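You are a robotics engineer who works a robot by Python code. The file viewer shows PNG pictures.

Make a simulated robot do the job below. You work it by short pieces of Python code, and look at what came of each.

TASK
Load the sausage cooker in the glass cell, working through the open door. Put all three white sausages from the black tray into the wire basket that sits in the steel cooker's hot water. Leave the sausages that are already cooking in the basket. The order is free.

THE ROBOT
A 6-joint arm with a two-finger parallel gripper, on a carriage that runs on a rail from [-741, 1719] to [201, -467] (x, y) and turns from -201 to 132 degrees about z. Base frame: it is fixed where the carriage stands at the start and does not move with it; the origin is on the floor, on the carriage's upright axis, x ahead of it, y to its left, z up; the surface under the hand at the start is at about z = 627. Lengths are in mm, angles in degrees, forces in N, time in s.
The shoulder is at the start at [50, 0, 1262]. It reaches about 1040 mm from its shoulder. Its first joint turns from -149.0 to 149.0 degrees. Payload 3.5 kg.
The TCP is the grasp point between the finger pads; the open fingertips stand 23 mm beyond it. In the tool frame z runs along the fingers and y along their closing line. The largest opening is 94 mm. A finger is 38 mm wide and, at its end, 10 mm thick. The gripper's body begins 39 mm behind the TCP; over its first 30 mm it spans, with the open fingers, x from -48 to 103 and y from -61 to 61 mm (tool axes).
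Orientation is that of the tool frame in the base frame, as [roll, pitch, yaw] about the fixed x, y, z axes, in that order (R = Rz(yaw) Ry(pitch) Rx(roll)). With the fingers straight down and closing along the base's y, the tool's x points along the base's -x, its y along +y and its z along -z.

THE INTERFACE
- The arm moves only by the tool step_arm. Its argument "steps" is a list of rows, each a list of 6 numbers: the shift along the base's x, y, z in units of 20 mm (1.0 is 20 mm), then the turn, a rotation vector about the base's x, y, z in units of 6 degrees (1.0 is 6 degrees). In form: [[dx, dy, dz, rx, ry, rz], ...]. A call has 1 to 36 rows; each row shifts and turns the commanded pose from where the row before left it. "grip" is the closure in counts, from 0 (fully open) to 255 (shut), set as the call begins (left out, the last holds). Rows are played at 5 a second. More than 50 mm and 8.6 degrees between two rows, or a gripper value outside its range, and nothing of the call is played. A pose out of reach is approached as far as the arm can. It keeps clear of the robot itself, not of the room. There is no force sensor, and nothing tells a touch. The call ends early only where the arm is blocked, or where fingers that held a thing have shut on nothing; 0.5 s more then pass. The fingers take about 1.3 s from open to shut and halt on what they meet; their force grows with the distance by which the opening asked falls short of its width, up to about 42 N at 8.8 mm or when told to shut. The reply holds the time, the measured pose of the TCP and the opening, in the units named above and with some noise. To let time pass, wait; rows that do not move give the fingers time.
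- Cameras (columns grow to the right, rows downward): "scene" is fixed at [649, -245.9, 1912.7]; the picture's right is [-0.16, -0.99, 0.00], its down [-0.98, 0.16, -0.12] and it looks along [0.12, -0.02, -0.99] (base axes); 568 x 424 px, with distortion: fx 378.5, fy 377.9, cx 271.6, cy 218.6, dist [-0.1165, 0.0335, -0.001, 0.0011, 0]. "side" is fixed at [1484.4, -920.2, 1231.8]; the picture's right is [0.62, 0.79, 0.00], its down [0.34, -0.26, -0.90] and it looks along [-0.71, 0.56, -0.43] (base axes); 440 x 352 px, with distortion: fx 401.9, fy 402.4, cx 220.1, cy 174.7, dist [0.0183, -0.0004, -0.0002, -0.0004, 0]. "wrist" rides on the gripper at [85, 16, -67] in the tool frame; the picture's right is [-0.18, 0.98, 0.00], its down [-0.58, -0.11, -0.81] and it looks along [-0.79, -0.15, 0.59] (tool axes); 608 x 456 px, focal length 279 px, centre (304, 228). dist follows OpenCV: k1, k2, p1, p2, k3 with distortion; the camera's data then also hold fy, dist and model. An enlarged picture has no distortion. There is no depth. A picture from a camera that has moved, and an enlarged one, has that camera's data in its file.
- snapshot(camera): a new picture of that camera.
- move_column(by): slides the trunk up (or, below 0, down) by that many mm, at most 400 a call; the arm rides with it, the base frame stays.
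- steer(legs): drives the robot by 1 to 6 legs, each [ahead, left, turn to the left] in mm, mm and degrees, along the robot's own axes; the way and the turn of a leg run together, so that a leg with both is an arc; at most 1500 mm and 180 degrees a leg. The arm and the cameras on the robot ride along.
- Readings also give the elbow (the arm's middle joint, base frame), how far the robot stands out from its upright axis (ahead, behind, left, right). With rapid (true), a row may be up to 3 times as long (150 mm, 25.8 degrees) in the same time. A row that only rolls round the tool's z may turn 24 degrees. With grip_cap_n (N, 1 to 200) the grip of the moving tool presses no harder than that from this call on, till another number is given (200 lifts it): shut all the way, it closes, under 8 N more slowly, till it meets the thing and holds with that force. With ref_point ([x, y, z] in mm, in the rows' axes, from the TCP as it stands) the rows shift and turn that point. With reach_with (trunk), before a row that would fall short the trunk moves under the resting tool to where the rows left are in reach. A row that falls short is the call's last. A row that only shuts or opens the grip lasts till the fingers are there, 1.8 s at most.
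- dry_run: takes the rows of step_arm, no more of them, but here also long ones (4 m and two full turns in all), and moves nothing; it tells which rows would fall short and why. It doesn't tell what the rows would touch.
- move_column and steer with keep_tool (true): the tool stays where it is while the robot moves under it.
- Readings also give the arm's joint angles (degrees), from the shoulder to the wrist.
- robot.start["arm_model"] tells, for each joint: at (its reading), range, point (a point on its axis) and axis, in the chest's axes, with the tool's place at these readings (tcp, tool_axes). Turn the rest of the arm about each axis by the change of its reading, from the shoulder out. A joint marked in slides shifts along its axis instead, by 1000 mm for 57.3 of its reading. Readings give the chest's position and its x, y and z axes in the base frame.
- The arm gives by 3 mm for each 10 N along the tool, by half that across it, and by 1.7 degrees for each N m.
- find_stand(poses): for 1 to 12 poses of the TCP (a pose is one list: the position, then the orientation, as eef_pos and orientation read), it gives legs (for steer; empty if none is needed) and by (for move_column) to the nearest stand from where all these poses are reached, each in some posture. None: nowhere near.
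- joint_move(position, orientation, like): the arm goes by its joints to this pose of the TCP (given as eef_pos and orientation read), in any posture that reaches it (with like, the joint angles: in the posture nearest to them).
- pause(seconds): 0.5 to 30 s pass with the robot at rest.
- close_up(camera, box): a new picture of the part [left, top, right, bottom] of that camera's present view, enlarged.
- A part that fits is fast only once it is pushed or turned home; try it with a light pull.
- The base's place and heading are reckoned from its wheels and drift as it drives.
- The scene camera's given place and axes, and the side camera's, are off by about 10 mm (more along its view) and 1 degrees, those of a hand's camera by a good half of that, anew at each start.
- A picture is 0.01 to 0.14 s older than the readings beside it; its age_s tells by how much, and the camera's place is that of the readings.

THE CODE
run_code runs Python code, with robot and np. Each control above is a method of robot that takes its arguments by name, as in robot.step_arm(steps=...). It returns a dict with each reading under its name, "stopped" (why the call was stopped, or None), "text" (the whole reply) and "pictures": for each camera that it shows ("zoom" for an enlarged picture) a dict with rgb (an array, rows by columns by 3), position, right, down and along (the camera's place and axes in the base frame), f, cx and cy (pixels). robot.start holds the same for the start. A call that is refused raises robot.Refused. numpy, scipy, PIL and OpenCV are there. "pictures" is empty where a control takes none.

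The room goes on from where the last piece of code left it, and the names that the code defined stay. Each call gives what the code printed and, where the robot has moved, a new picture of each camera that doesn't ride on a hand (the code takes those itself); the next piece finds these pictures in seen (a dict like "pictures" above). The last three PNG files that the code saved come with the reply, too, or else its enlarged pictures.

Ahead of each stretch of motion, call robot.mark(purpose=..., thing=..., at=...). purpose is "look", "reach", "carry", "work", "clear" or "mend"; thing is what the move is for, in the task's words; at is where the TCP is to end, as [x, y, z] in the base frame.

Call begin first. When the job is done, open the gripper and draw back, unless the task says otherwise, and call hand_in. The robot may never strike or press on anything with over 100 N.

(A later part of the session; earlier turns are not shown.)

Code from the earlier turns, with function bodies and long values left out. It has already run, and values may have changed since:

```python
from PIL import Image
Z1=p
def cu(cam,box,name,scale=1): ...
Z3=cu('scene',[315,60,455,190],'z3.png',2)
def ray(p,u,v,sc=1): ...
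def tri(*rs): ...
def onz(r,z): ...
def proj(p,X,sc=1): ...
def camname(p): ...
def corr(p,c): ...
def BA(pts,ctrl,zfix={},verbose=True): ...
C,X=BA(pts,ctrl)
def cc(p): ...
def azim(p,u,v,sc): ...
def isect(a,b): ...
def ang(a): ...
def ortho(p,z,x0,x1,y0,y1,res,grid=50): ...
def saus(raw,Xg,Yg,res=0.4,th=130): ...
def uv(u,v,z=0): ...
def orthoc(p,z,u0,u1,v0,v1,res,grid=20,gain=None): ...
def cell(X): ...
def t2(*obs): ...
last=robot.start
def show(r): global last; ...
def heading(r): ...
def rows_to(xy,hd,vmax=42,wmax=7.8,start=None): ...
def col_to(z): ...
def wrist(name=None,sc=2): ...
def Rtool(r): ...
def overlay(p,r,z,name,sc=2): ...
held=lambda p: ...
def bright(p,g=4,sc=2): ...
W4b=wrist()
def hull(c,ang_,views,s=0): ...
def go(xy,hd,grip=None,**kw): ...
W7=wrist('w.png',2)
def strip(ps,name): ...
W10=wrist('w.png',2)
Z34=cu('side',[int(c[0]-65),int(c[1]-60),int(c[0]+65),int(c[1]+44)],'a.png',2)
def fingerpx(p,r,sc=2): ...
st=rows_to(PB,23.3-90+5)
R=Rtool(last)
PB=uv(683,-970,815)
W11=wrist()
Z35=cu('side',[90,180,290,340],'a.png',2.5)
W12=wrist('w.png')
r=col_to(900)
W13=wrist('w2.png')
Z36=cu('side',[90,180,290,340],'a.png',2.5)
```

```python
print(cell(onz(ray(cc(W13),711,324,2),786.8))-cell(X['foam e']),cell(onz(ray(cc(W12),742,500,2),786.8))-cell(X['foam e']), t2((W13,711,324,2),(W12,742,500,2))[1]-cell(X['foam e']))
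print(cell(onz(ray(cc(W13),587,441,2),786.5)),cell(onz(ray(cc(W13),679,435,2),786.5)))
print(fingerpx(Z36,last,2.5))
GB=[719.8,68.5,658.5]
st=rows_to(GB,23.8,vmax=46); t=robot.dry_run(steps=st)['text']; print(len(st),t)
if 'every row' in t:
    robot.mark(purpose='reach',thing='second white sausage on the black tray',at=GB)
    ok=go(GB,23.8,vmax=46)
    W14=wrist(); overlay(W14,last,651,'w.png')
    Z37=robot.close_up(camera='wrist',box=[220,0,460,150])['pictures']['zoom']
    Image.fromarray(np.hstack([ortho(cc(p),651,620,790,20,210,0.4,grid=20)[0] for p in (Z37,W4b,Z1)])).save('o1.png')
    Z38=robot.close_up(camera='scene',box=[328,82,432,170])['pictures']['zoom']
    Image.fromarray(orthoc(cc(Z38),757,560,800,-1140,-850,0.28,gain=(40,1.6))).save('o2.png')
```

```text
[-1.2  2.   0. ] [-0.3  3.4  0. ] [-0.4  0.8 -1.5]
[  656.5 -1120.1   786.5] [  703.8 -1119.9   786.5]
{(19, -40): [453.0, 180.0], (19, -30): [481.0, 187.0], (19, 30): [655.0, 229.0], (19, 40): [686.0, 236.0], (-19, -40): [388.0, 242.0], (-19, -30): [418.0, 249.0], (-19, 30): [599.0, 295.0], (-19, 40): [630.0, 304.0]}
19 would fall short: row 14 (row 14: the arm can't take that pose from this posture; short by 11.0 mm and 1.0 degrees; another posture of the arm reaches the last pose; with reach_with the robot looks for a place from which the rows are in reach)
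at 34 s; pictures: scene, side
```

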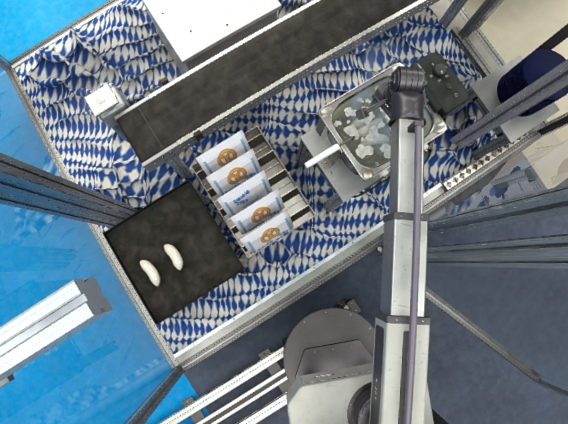

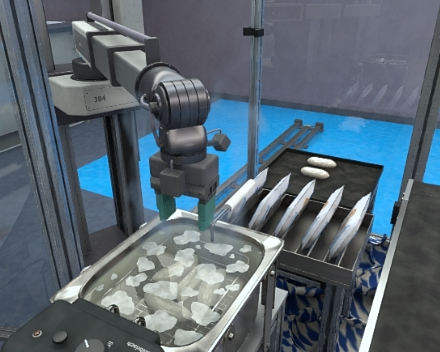

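```python
def plan(xy,hd):
    seen_n=set()
    for vm,wm in((46,7.8),(43,7.3),(40,6.8),(38,6.4),(36,6),(33,5.5),(30,5)):
        st=rows_to(xy,hd,vmax=vm,wmax=wm)
        if len(st) in seen_n: continue
        seen_n.add(len(st)); t=robot.dry_run(steps=st)['text']; print(len(st),t[:110])
        if 'every row' in t: return st
def go(xy,hd,**a):
    st=plan(xy,hd)
    if st is None: return False
    r=robot.step_arm(steps=st,**a); show(r)
    if np.linalg.norm(np.array(r['eef_pos'][:2])-xy[:2])<5 and abs(heading(r)-hd)<3: return True
    print(r['text']); return False
GB=[719.2,69.7,658.5]
robot.mark(purpose='reach',thing='second white sausage on the black tray',at=GB)
if go(GB,23.8):
    W14=wrist(); overlay(W14,last,651,'w.png')
    Z37=robot.close_up(camera='wrist',box=[220,0,460,150])['pictures']['zoom']
    Image.fromarray(np.hstack([ortho(cc(p),651,620,790,20,210,0.4,grid=20)[0] for p in (Z37,W4b,Z1)])).save('o1.png')
    Z38=robot.close_up(camera='scene',box=[328,82,432,170])['pictures']['zoom']
    Image.fromarray(orthoc(cc(Z38),757,560,800,-1140,-850,0.28,gain=(40,1.6))).save('o2.png')
```

```text
19 would fall short: row 14 (row 14: the arm can't take that pose from this posture; short by 11.0 mm and 1.0 deg
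20 would fall short: row 14 (row 14: the arm can't take that pose from this posture; short by 10.0 mm and 1.0 deg
21 would fall short: row 16, 20 (row 16: the arm can't take that pose from this posture; short by 30.0 mm and 3.0
22 would fall short: row 16, 20 (row 16: the arm can't take that pose from this posture; short by 26.0 mm and 3.0
23 would fall short: row 16, 20 (row 16: the arm can't take that pose from this posture; short by 25.0 mm and 3.0
25 would fall short: row 16 (row 16: the arm can't take that pose from this posture; short by 22.0 mm and 2.0 deg
27 would fall short: row 16 (row 16: the arm can't take that pose from this posture; short by 21.0 mm and 2.0 deg
at 34 s; pictures: scene, side
```

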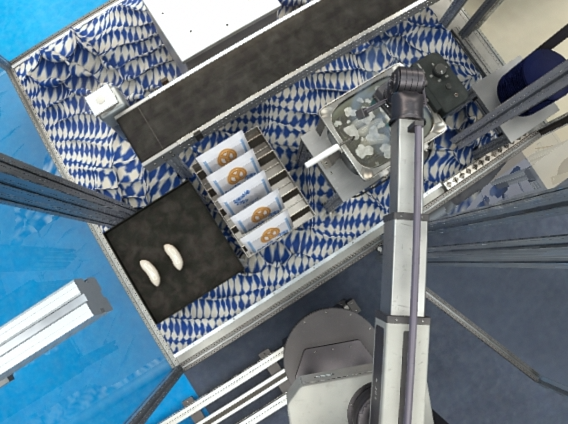

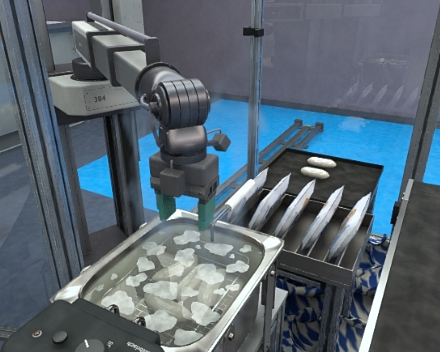

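```python
for dz in(-2,-1.5,-1,-0.6,-0.3,0,0.3,0.6,1,1.5,2):
    st=rows_to(GB,23.8,vmax=46); st[0][2]=dz/20
    print(dz,robot.dry_run(steps=st)['text'][:150])
```

```text
-2 would fall short: row 5, 13, 16 (row 5: the arm can't take that pose from this posture; short by 47.0 mm and 5.0 degrees; no clear posture reaches the
-1.5 would fall short: row 5, 13, 16 (row 5: the arm can't take that pose from this posture; short by 35.0 mm and 4.0 degrees; another posture of the arm r
-1 would fall short: row 5, 13, 16 (row 5: the arm can't take that pose from this posture; short by 12.0 mm and 1.0 degrees; another posture of the arm r
-0.6 would fall short: row 16 (row 16: the arm can't take that pose from this posture; short by 34.0 mm and 4.0 degrees; another posture of the arm reaches
-0.3 would fall short: row 16 (row 16: the arm can't take that pose from this posture; short by 34.0 mm and 4.0 degrees; another posture of the arm reaches
0 would fall short: row 14 (row 14: the arm can't take that pose from this posture; short by 11.0 mm and 1.0 degrees; another posture of the arm reaches
0.3 would fall short: row 14 (row 14: the arm can't take that pose from this posture; short by 21.0 mm and 2.0 degrees; another posture of the arm reaches
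0.6 would fall short: row 14 (row 14: the arm can't take that pose from this posture; short by 21.0 mm and 2.0 degrees; another posture of the arm reaches
1 would fall short: row 14 (row 14: the arm can't take that pose from this posture; short by 31.0 mm and 4.0 degrees; another posture of the arm reaches
1.5 would fall short: row 13, 16 (row 13: the arm can't take that pose from this posture; short by 11.0 mm and 1.0 degrees; no clear posture reaches the l
2 would fall short: row 2, 16 (row 2: the arm can't take that pose from this posture; short by 24.0 mm and 3.0 degrees; no clear posture reaches the las
at 34 s; pictures: scene, side
```

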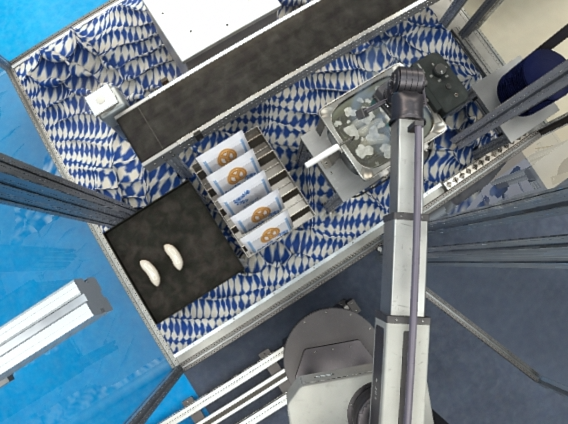

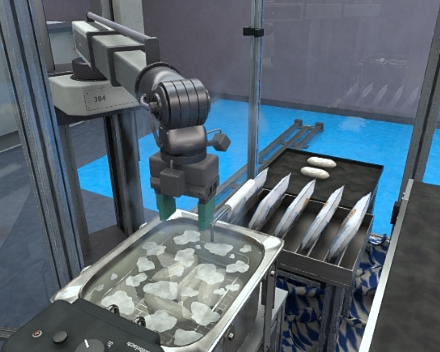

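```python
def jgo(xy,hd):
    bx,by,bh=last['robot x, y, heading']; sh=np.array([bx+50,by]); d=np.array(xy[:2])-sh
    yaw=-(np.degrees(np.arctan2(d[1],d[0]))-bh); s=(np.linalg.norm(d)-400)/2*0.0573
    like=[float(yaw),0,float(s),float(s),0,-90,float(-(hd-bh)-yaw)]
    z=(last['eef_pos'][2]+last['chest position'][2]-172)/2
    for dz in(0,0.7,-0.7,1.4,-1.4):
        try:
            r=robot.joint_move(position=[float(xy[0]),float(xy[1]),z+dz],orientation=[180,0,(hd+360)%360-180],like=like); break
        except robot.Refused as e: print(dz,e)
    else: return False
    show(r)
    if np.linalg.norm(np.array(r['eef_pos'][:2])-xy[:2])<5 and abs(heading(r)-hd)<3: return True
    print(r['text']); return False
robot.mark(purpose='reach',thing='second white sausage on the black tray',at=GB)
if jgo(GB,23.8):
    print(last['text'])
    W14=wrist(); overlay(W14,last,651,'w.png')
    Z37=robot.close_up(camera='wrist',box=[220,0,460,150])['pictures']['zoom']
    Image.fromarray(np.hstack([ortho(cc(p),651,620,790,20,210,0.4,grid=20)[0] for p in (Z37,W4b,Z1)])).save('o1.png')
    Z38=robot.close_up(camera='scene',box=[328,82,432,170])['pictures']['zoom']
    Image.fromarray(orthoc(cc(Z38),757,560,800,-1140,-850,0.28,gain=(40,1.6))).save('o2.png')
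```

```text
{'time_s': 36.8, 'eef_pos': [719.2, 70.0, 900.2], 'orientation': [-179.7, 0.1, -156.5], 'width': 59.5, 'joint angles': [-47.1, 0.0, 8.6, 8.6, -0.3, -90.1, 23.5], 'robot x, y, heading': [190.0, -442.1, -0.1], 'stopped': None}
time_s: 36.8
eef_pos: [719.2, 70.0, 900.2]
orientation: [-179.7, 0.1, -156.5]
width: 59.5
joint angles: [-47.1, 0.0, 8.6, 8.6, -0.3, -90.1, 23.5]
elbow: [652.5, -0.2, 1072.3]
trunk travel left (down, up): [-597.0, 373.0]
robot x, y, heading: [190.0, -442.1, -0.1]
stands out: [580.0, 1127.0, 2403.0, 264.0]
chest position: [191.7, -443.7, 1072.1]
chest axes: [[1.0, -0.0001, -0.0001], [0.0001, 1.0, -0.0001], [0.0001, 0.0001, 1.0]]
at 37 s; pictures: scene, side, w.png, o1.png, o2.png
```

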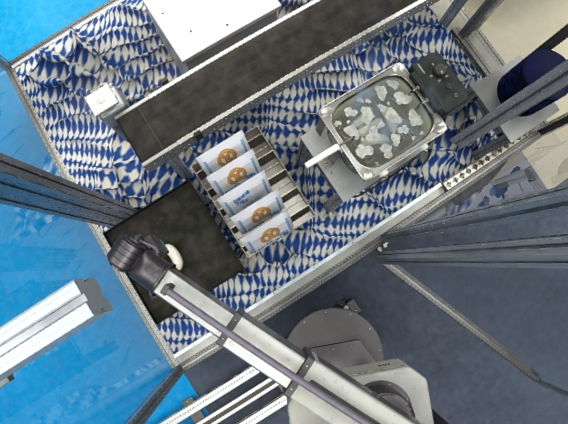

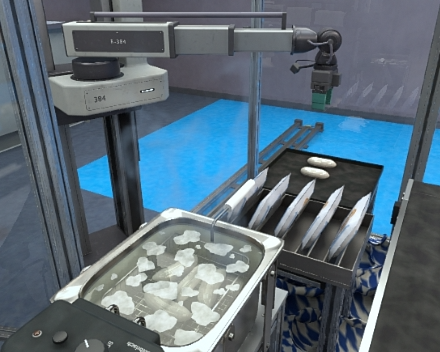

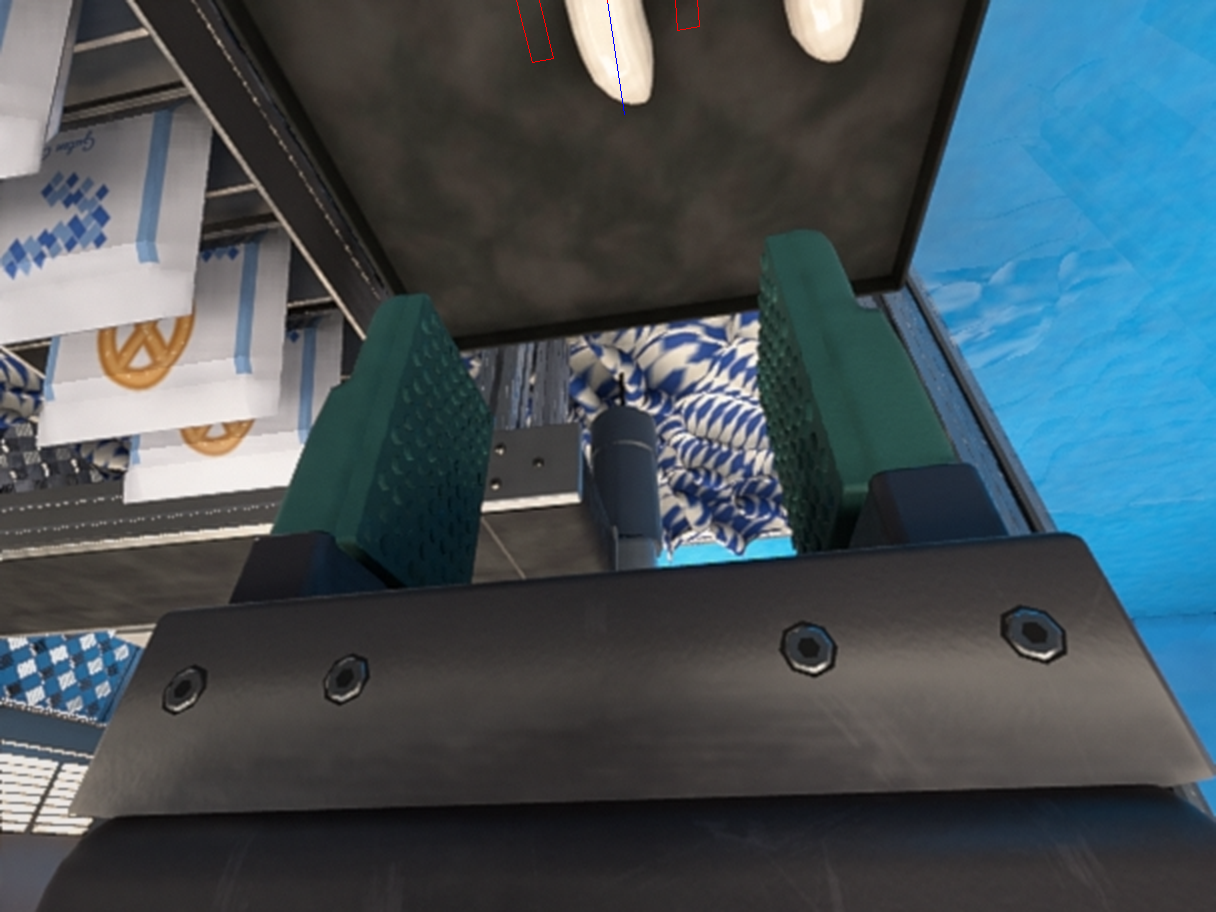

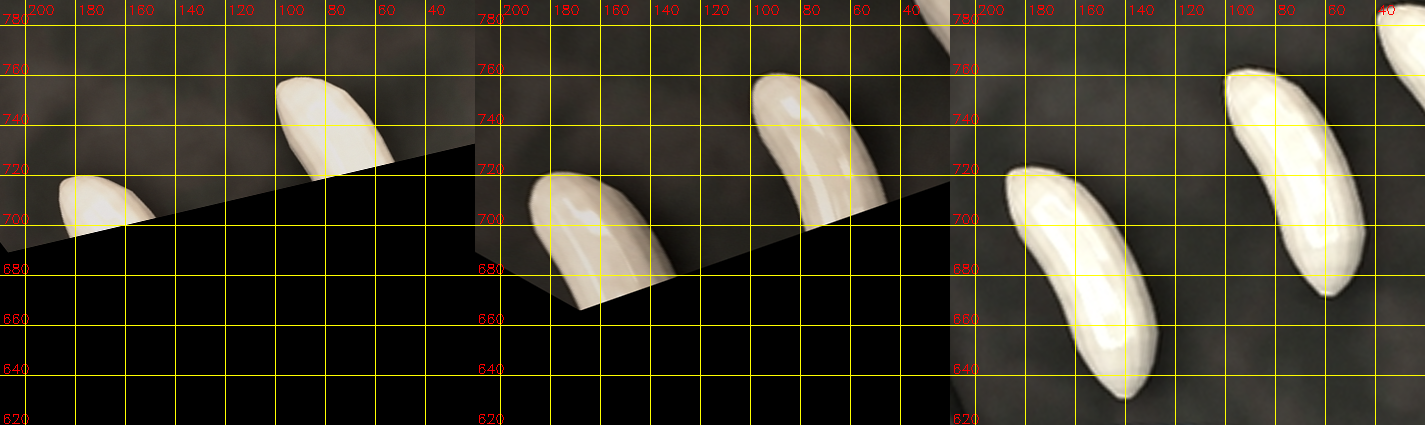

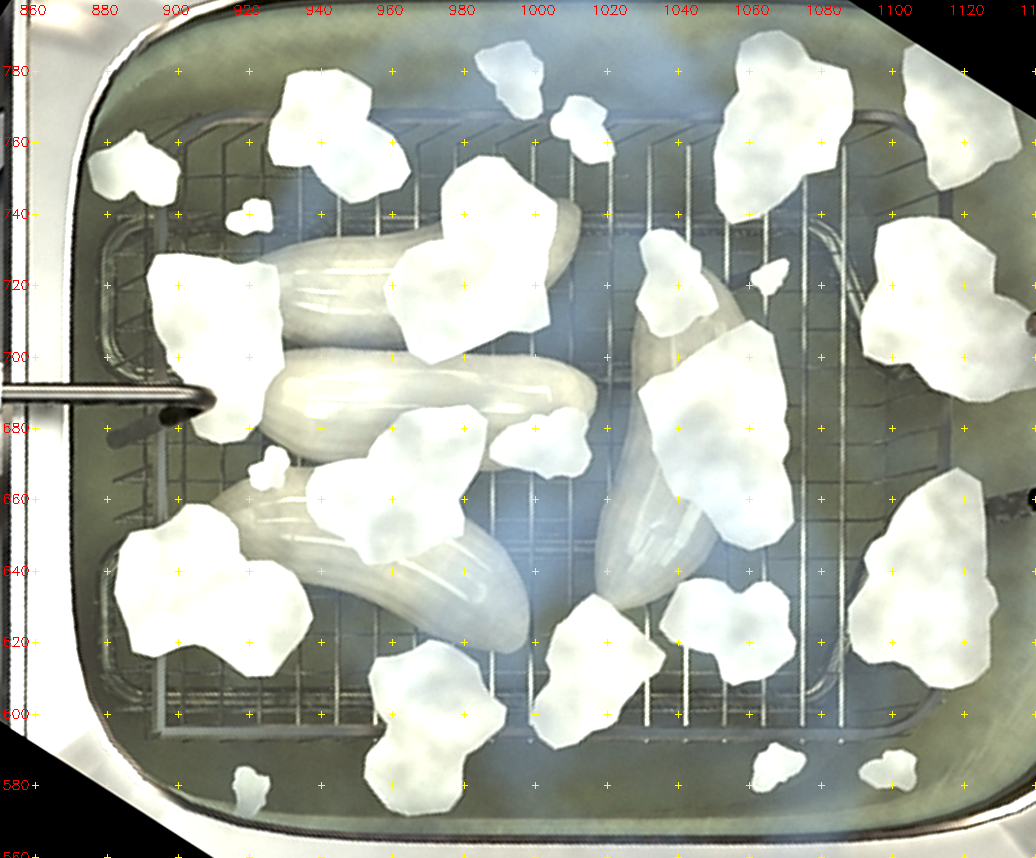

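```python
Z39=cu('side',[140,245,240,325],'a.png',2.5)
a=np.clip((Z39['rgb'].astype(float)-90)*2,0,255).astype('uint8'); Image.fromarray(a).resize((1100,877),Image.LANCZOS).save('a.png')
Image.fromarray(np.hstack([orthoc(cc(p),757,620,760,-1060,-900,0.28,gain=(40,1.6)) for p in(W12,W13)])).save('b.png')
```

```text
a.png (351, 440, 3) 1769.5 352.1 -308.9
at 37 s; pictures: a.png, b.png
```

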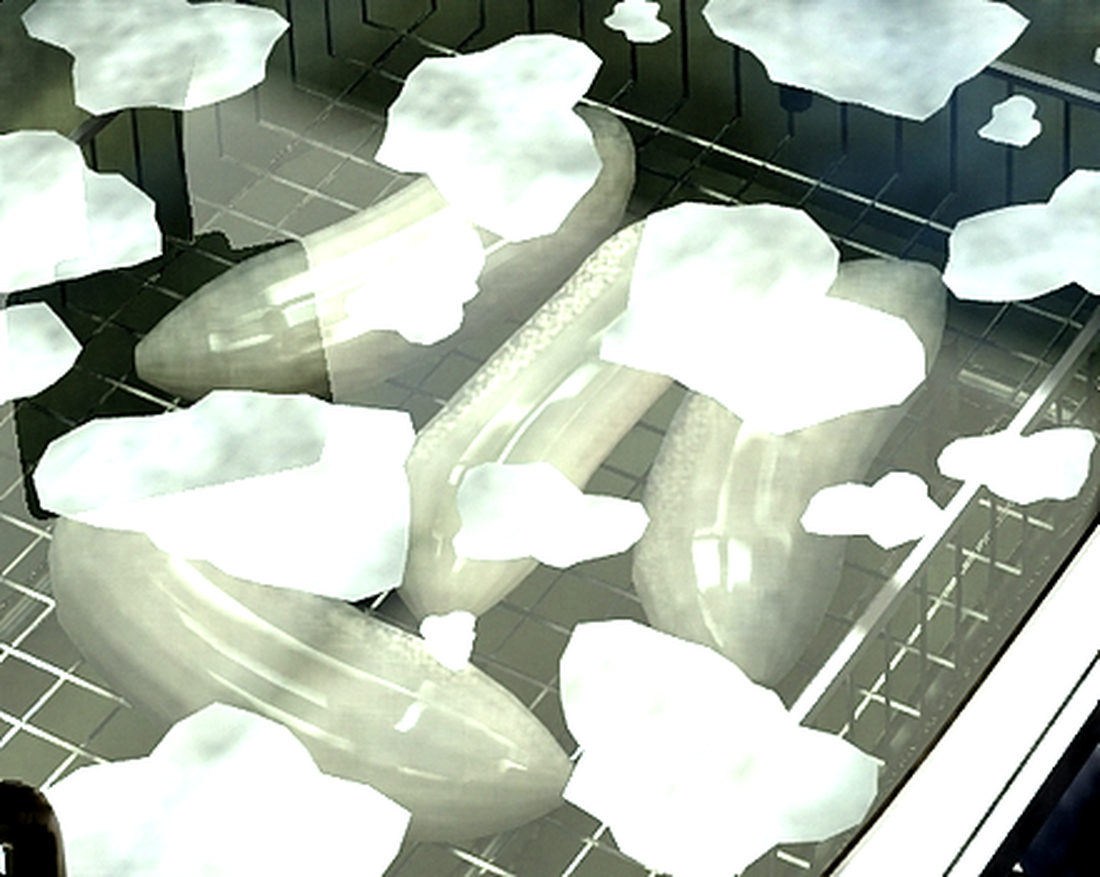

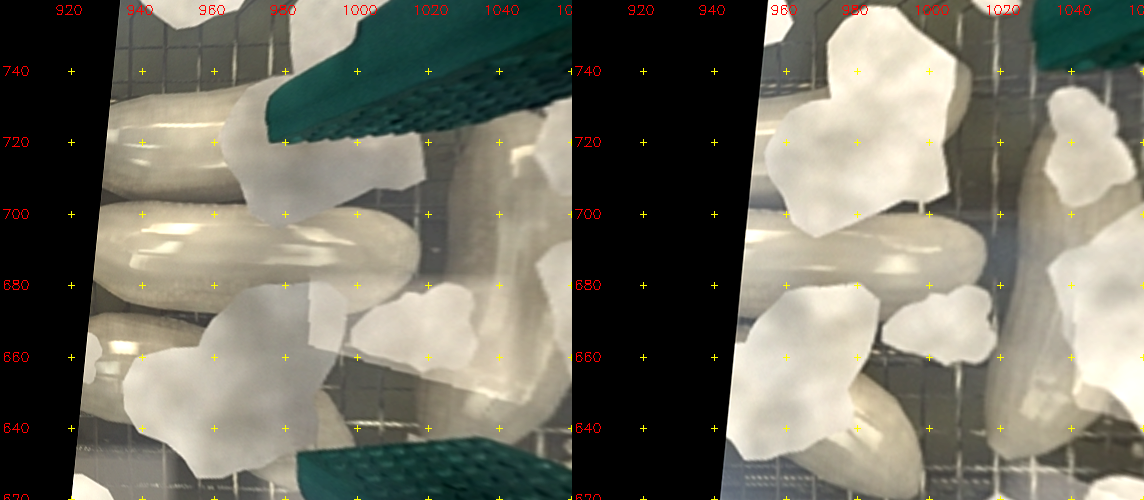

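```python
r=col_to(658.5)
W15=wrist(); overlay(W15,last,651,'w.png')
if r['stopped'] is None and abs(r['eef_pos'][2]-658.5)<3.5:
    r=robot.step_arm(steps=[[0,0,0,0,0,0]],grip=209); show(r)
    W16=wrist(); strip((W7,W16),'b.png')
    Z40=cu('side',[278,142,352,200],'a.png',2)
```

```text
{'time_s': 39.8, 'eef_pos': [719.8, 69.0, 658.7], 'orientation': [-179.8, 0.0, -156.5], 'width': 59.5, 'joint angles': [-47.0, 0.0, 8.6, 8.6, -0.2, -90.1, 23.4], 'robot x, y, heading': [190.0, -442.1, -0.1], 'stopped': None}
{'time_s': 41.0, 'eef_pos': [719.5, 69.5, 657.9], 'orientation': [-179.8, 0.0, -156.5], 'width': 19.5, 'joint angles': [-47.0, 0.0, 8.6, 8.6, -0.2, -90.1, 23.4], 'robot x, y, heading': [190.0, -442.1, -0.1], 'stopped': None}
a.png (351, 440, 3) 2397.0 -345.4 197.4
at 41 s; pictures: scene, side, w.png, b.png, a.png
```

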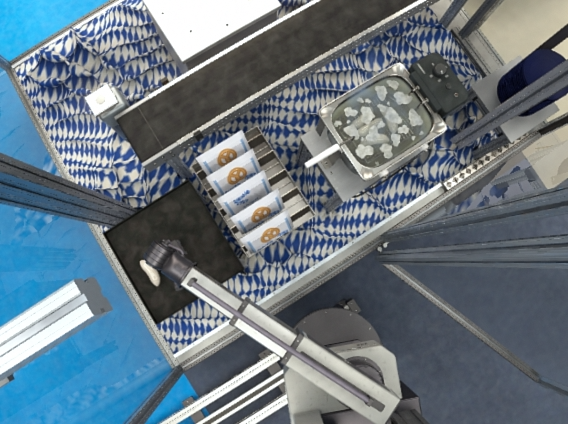

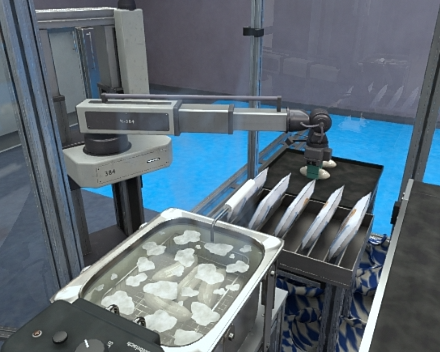

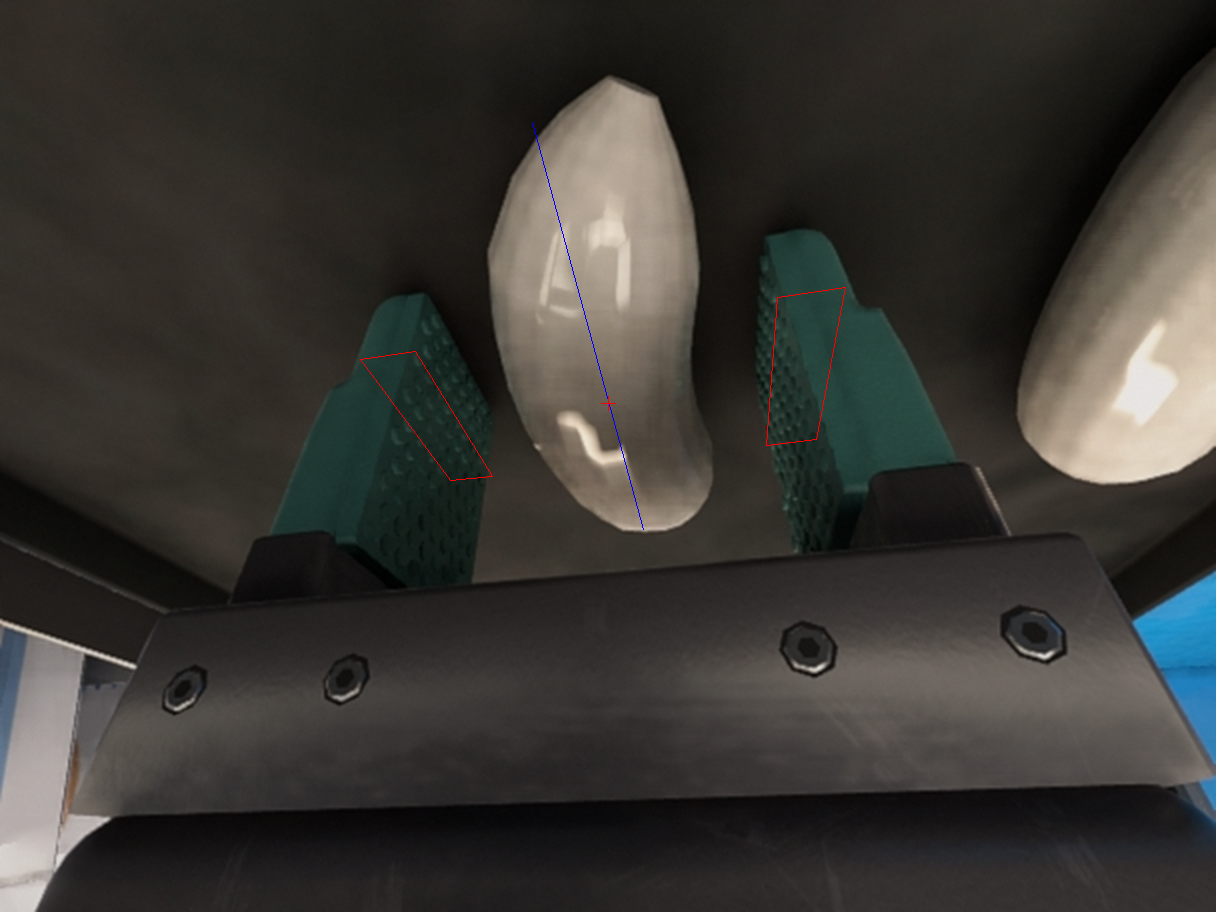

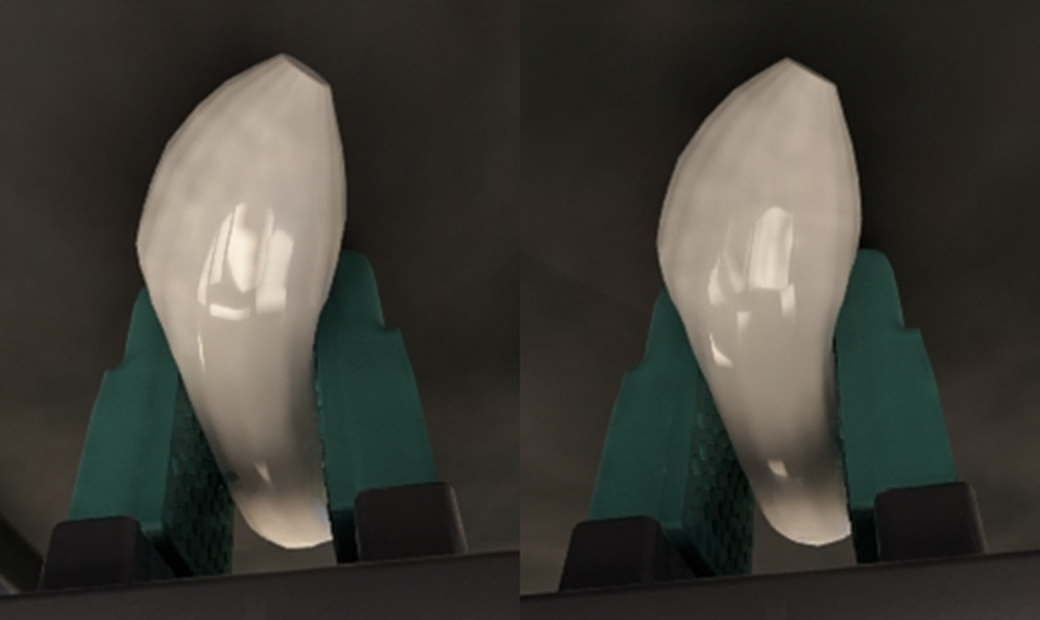

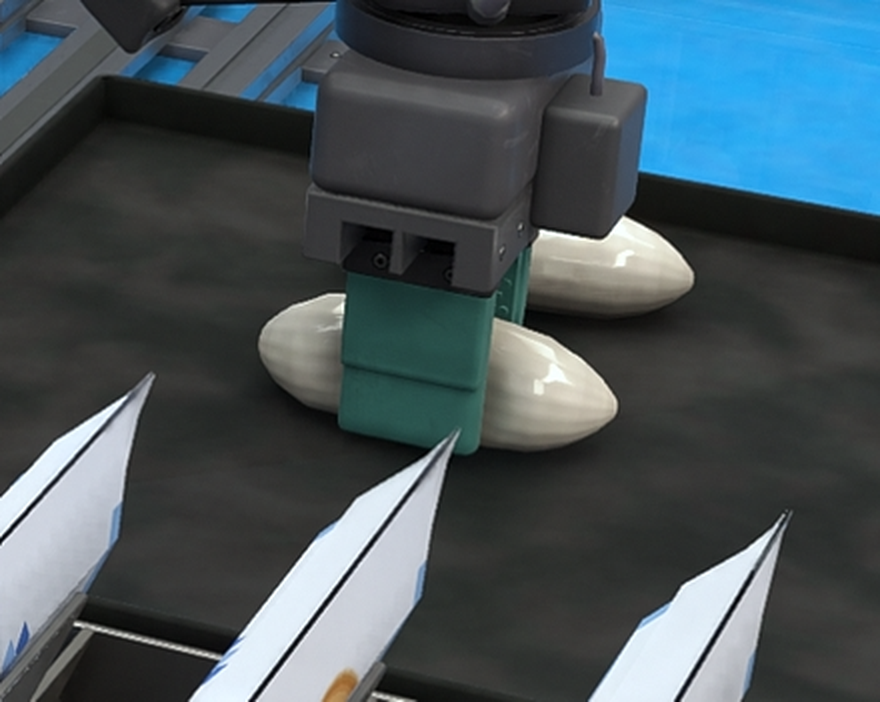

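```python
PA=uv(705,-1076,815)
robot.mark(purpose='carry',thing='second white sausage to the wire basket',at=PA.tolist())
r=col_to(903)
W17=wrist(); print(held(W16),held(W17))
if r['stopped'] is None and r['width']>18.2 and held(W17)>115:
    if jgo(PA,27.3):
        W18=wrist(); overlay(W18,last,786,'w.png'); strip((W16,W17,W18),'b.png')
        print(cell(np.array(last['eef_pos'])))
        Image.fromarray(orthoc(cc(W18),786.5,640,820,-1170,-960,0.28,gain=(30,1.4))).save('o2.png')
```

```text
{'time_s': 44.2, 'eef_pos': [720.2, 69.2, 904.1], 'orientation': [-179.8, 0.0, -156.5], 'width': 18.7, 'joint angles': [-47.1, 0.0, 8.6, 8.6, -0.2, -90.1, 23.5], 'robot x, y, heading': [190.0, -442.1, -0.1], 'stopped': None}
143.36909090909091 164.06363636363636
{'time_s': 47.6, 'eef_pos': [1070.7, -707.4, 904.4], 'orientation': [180.0, -0.1, -152.7], 'width': 18.7, 'joint angles': [17.7, 0.0, 13.5, 13.5, -0.1, -90.1, -45.0], 'robot x, y, heading': [190.0, -442.1, -0.1], 'stopped': None}
[  703.6 -1073.2   904.4]
at 48 s; pictures: scene, side, w.png, b.png, o2.png
```

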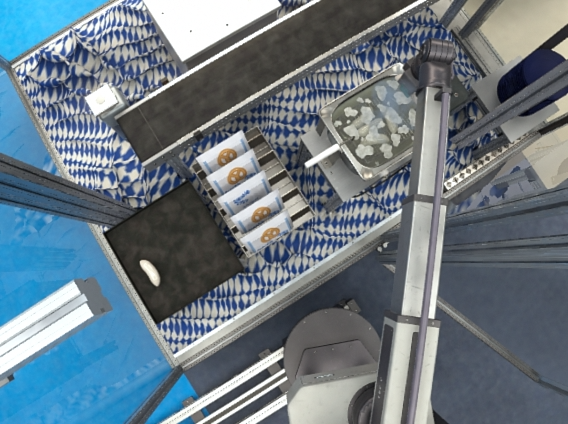

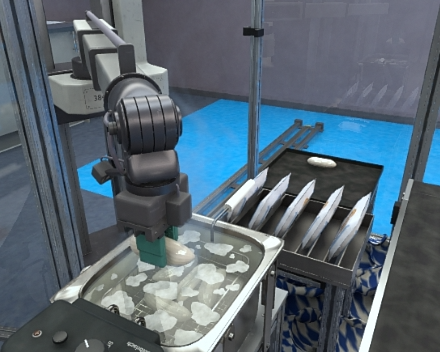

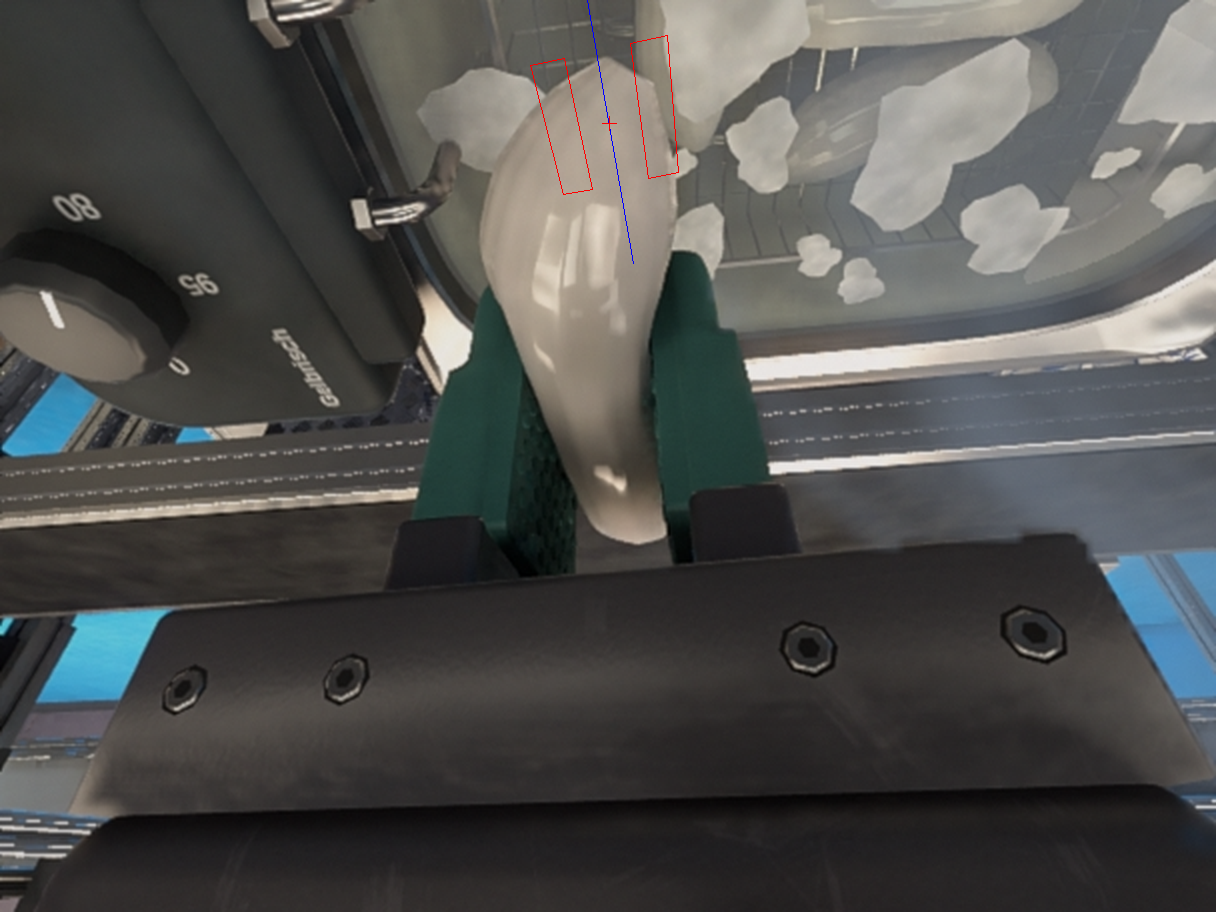

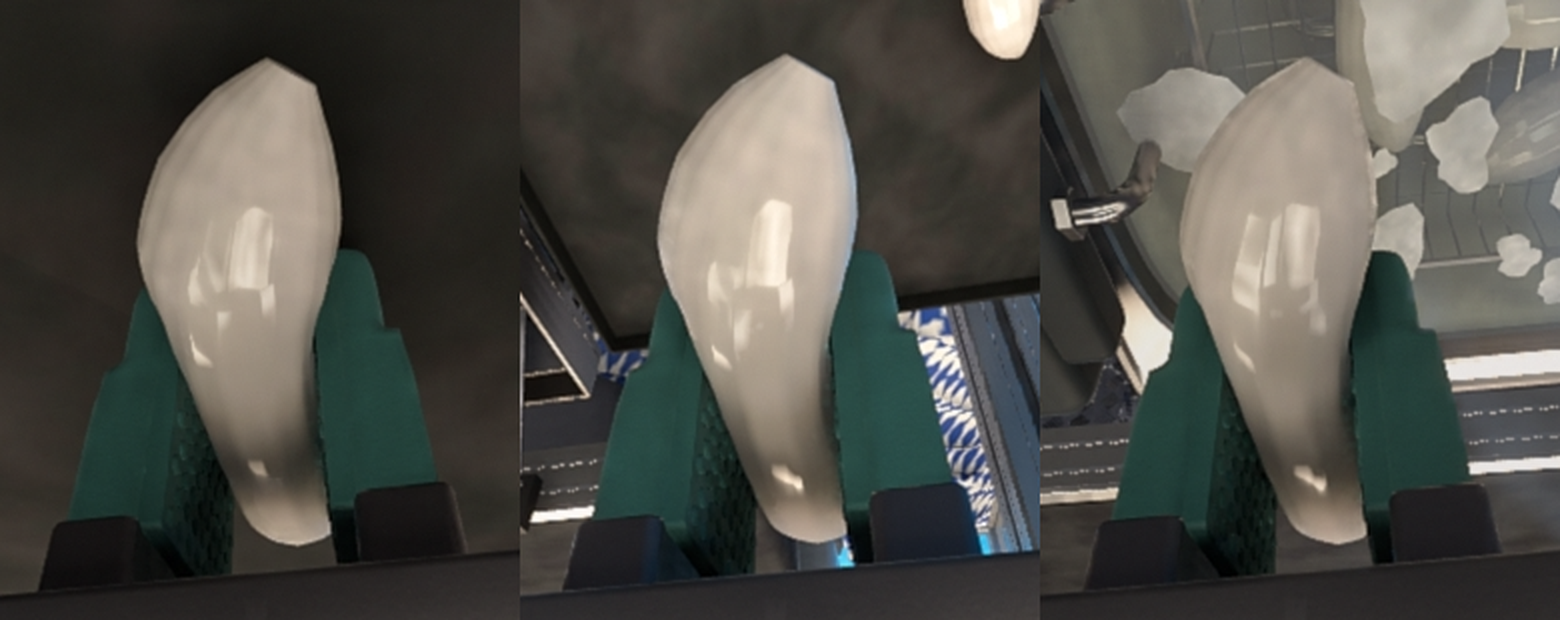

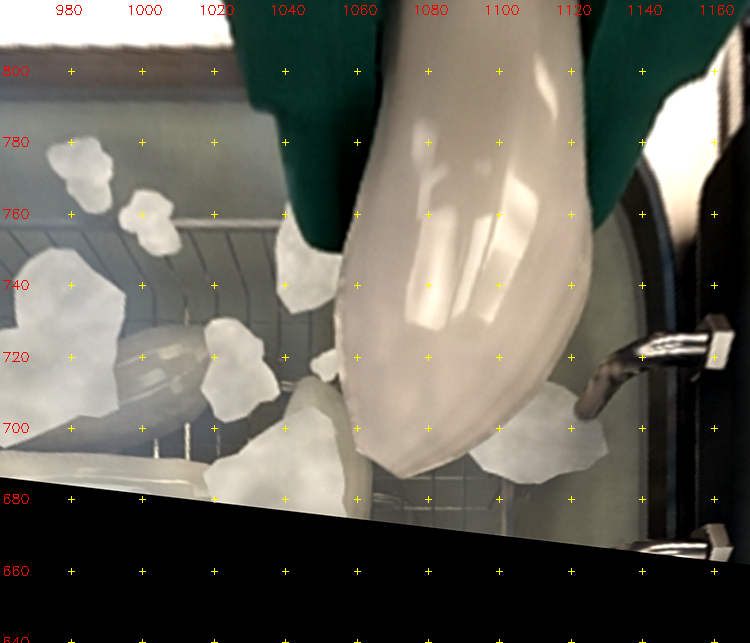

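```python
r=col_to(815)
W19=wrist('w0.png',1)
if r['stopped'] is None and abs(r['eef_pos'][2]-815)<4:
    print(cell(np.array(last['eef_pos'])))
    robot.mark(purpose='clear',thing='second white sausage, in the wire basket',at=[PA[0],PA[1],900])
    r=robot.step_arm(steps=[[0,0,0,0,0,0]],grip=119); show(r)
    W20=wrist('w.png')
    r=col_to(900)
    W21=wrist('w2.png')
Z41=cu('side',[70,192,270,352],'a.png',2.5)
```

```text
{'time_s': 49.0, 'eef_pos': [1072.3, -707.9, 812.9], 'orientation': [180.0, -0.1, -152.7], 'width': 18.7, 'joint angles': [17.7, 0.0, 13.5, 13.5, -0.1, -90.1, -45.0], 'robot x, y, heading': [190.0, -442.1, -0.1], 'stopped': None}
[  704.8 -1074.3   812.9]
{'time_s': 50.0, 'eef_pos': [1072.3, -707.7, 815.2], 'orientation': [180.0, -0.1, -152.7], 'width': 50.6, 'joint angles': [17.7, 0.0, 13.5, 13.5, -0.1, -90.1, -45.0], 'robot x, y, heading': [190.0, -442.1, -0.1], 'stopped': None}
{'time_s': 51.6, 'eef_pos': [1072.5, -709.7, 898.6], 'orientation': [180.0, -0.1, -152.7], 'width': 50.6, 'joint angles': [17.7, 0.0, 13.5, 13.5, -0.1, -90.1, -45.0], 'robot x, y, heading': [190.0, -442.1, -0.1], 'stopped': None}
a.png (351, 440, 3) 885.2 329.7 -38.1
at 52 s; pictures: scene, side, w.png, w2.png, a.png
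```

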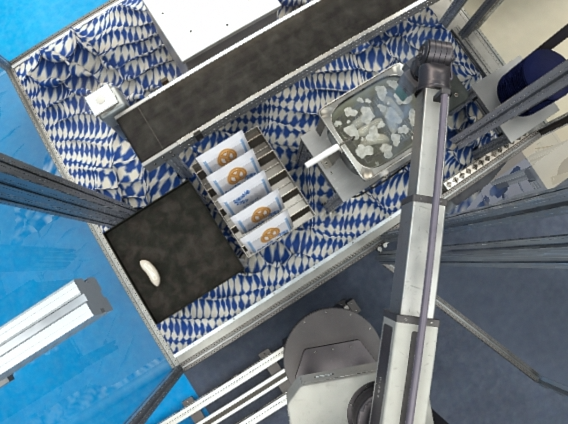

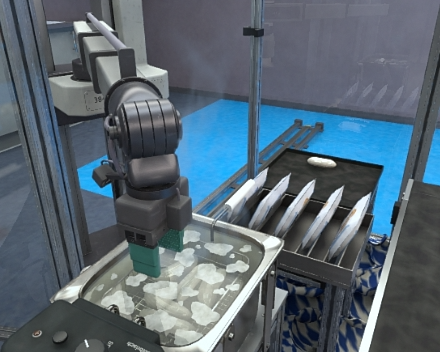

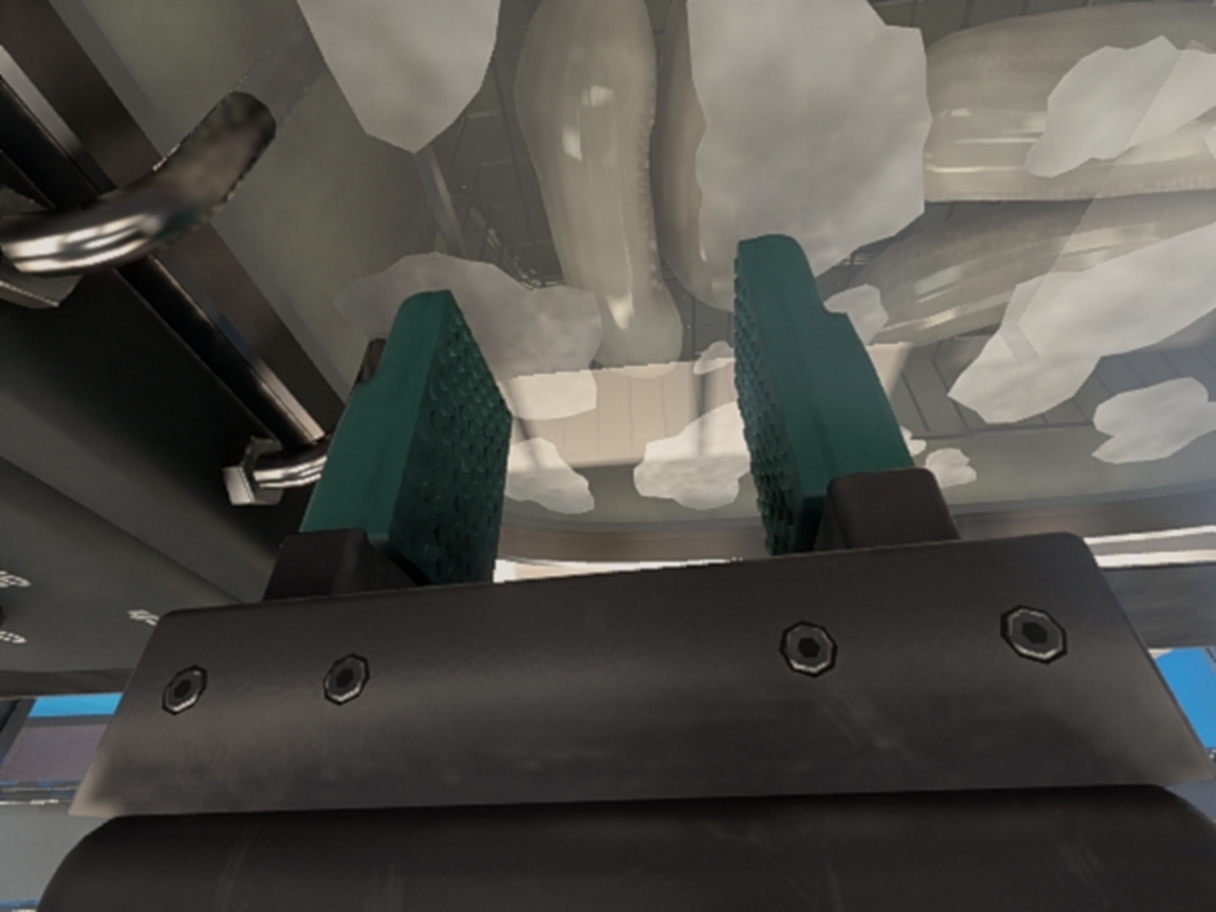

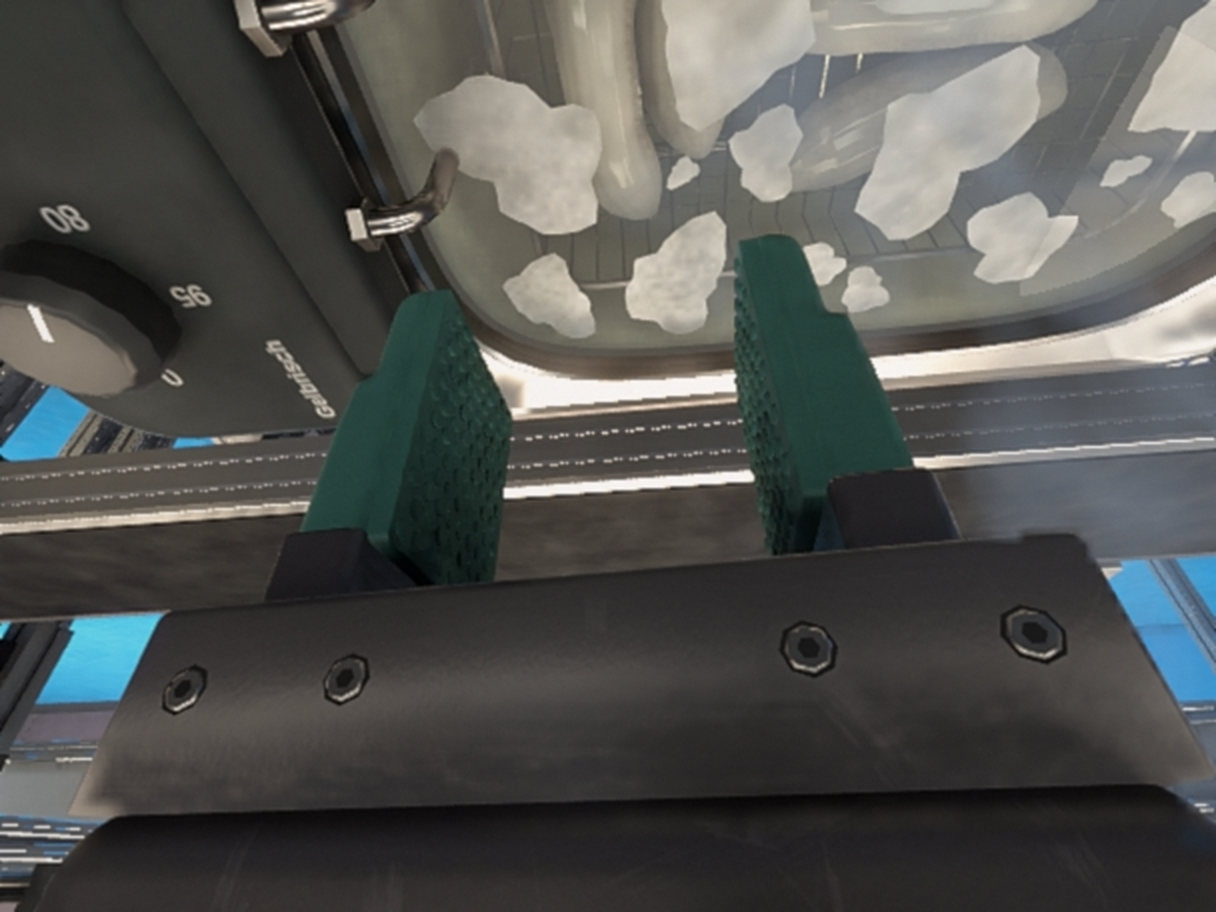

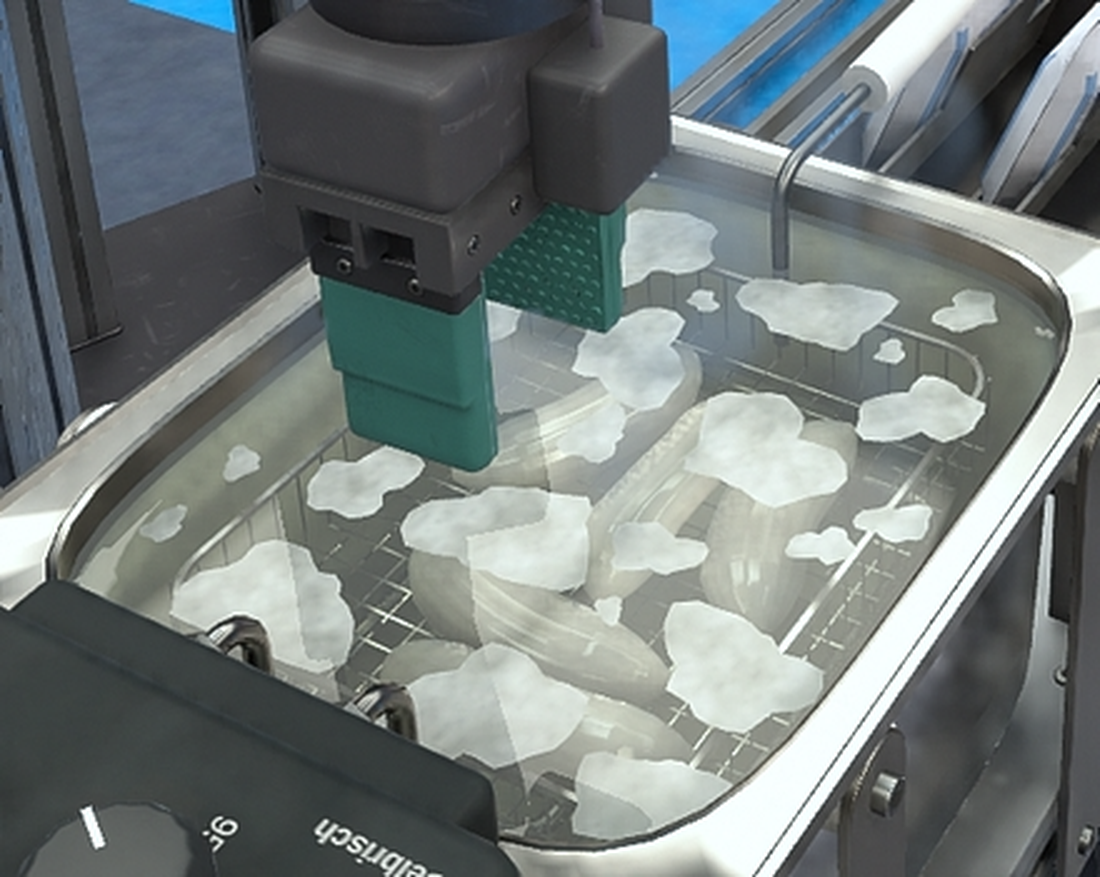

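```python
GC=[679.5,155.2,658.5]
robot.mark(purpose='reach',thing='third white sausage on the black tray',at=GC)
if jgo(GC,26.8):
    W22=wrist(); overlay(W22,last,651,'w.png')
    Z42=robot.close_up(camera='scene',box=[328,82,432,170])['pictures']['zoom']
    Image.fromarray(orthoc(cc(Z42),757,560,800,-1140,-850,0.28,gain=(40,1.6))).save('o2.png')
    Z43=robot.close_up(camera='side',box=[95,228,260,352])['pictures']['zoom']
    Image.fromarray(orthoc(cc(Z43),757,560,800,-1140,-850,0.28,gain=(80,1.8))).save('o3.png')
```

```text
{'time_s': 54.8, 'eef_pos': [679.5, 155.2, 898.6], 'orientation': [-180.0, -0.2, -153.4], 'width': 50.6, 'joint angles': [-53.9, 0.0, 9.8, 9.8, -0.1, -90.2, 27.2], 'robot x, y, heading': [190.0, -442.1, -0.1], 'stopped': None}
at 55 s; pictures: scene, side, w.png, o2.png, o3.png
```

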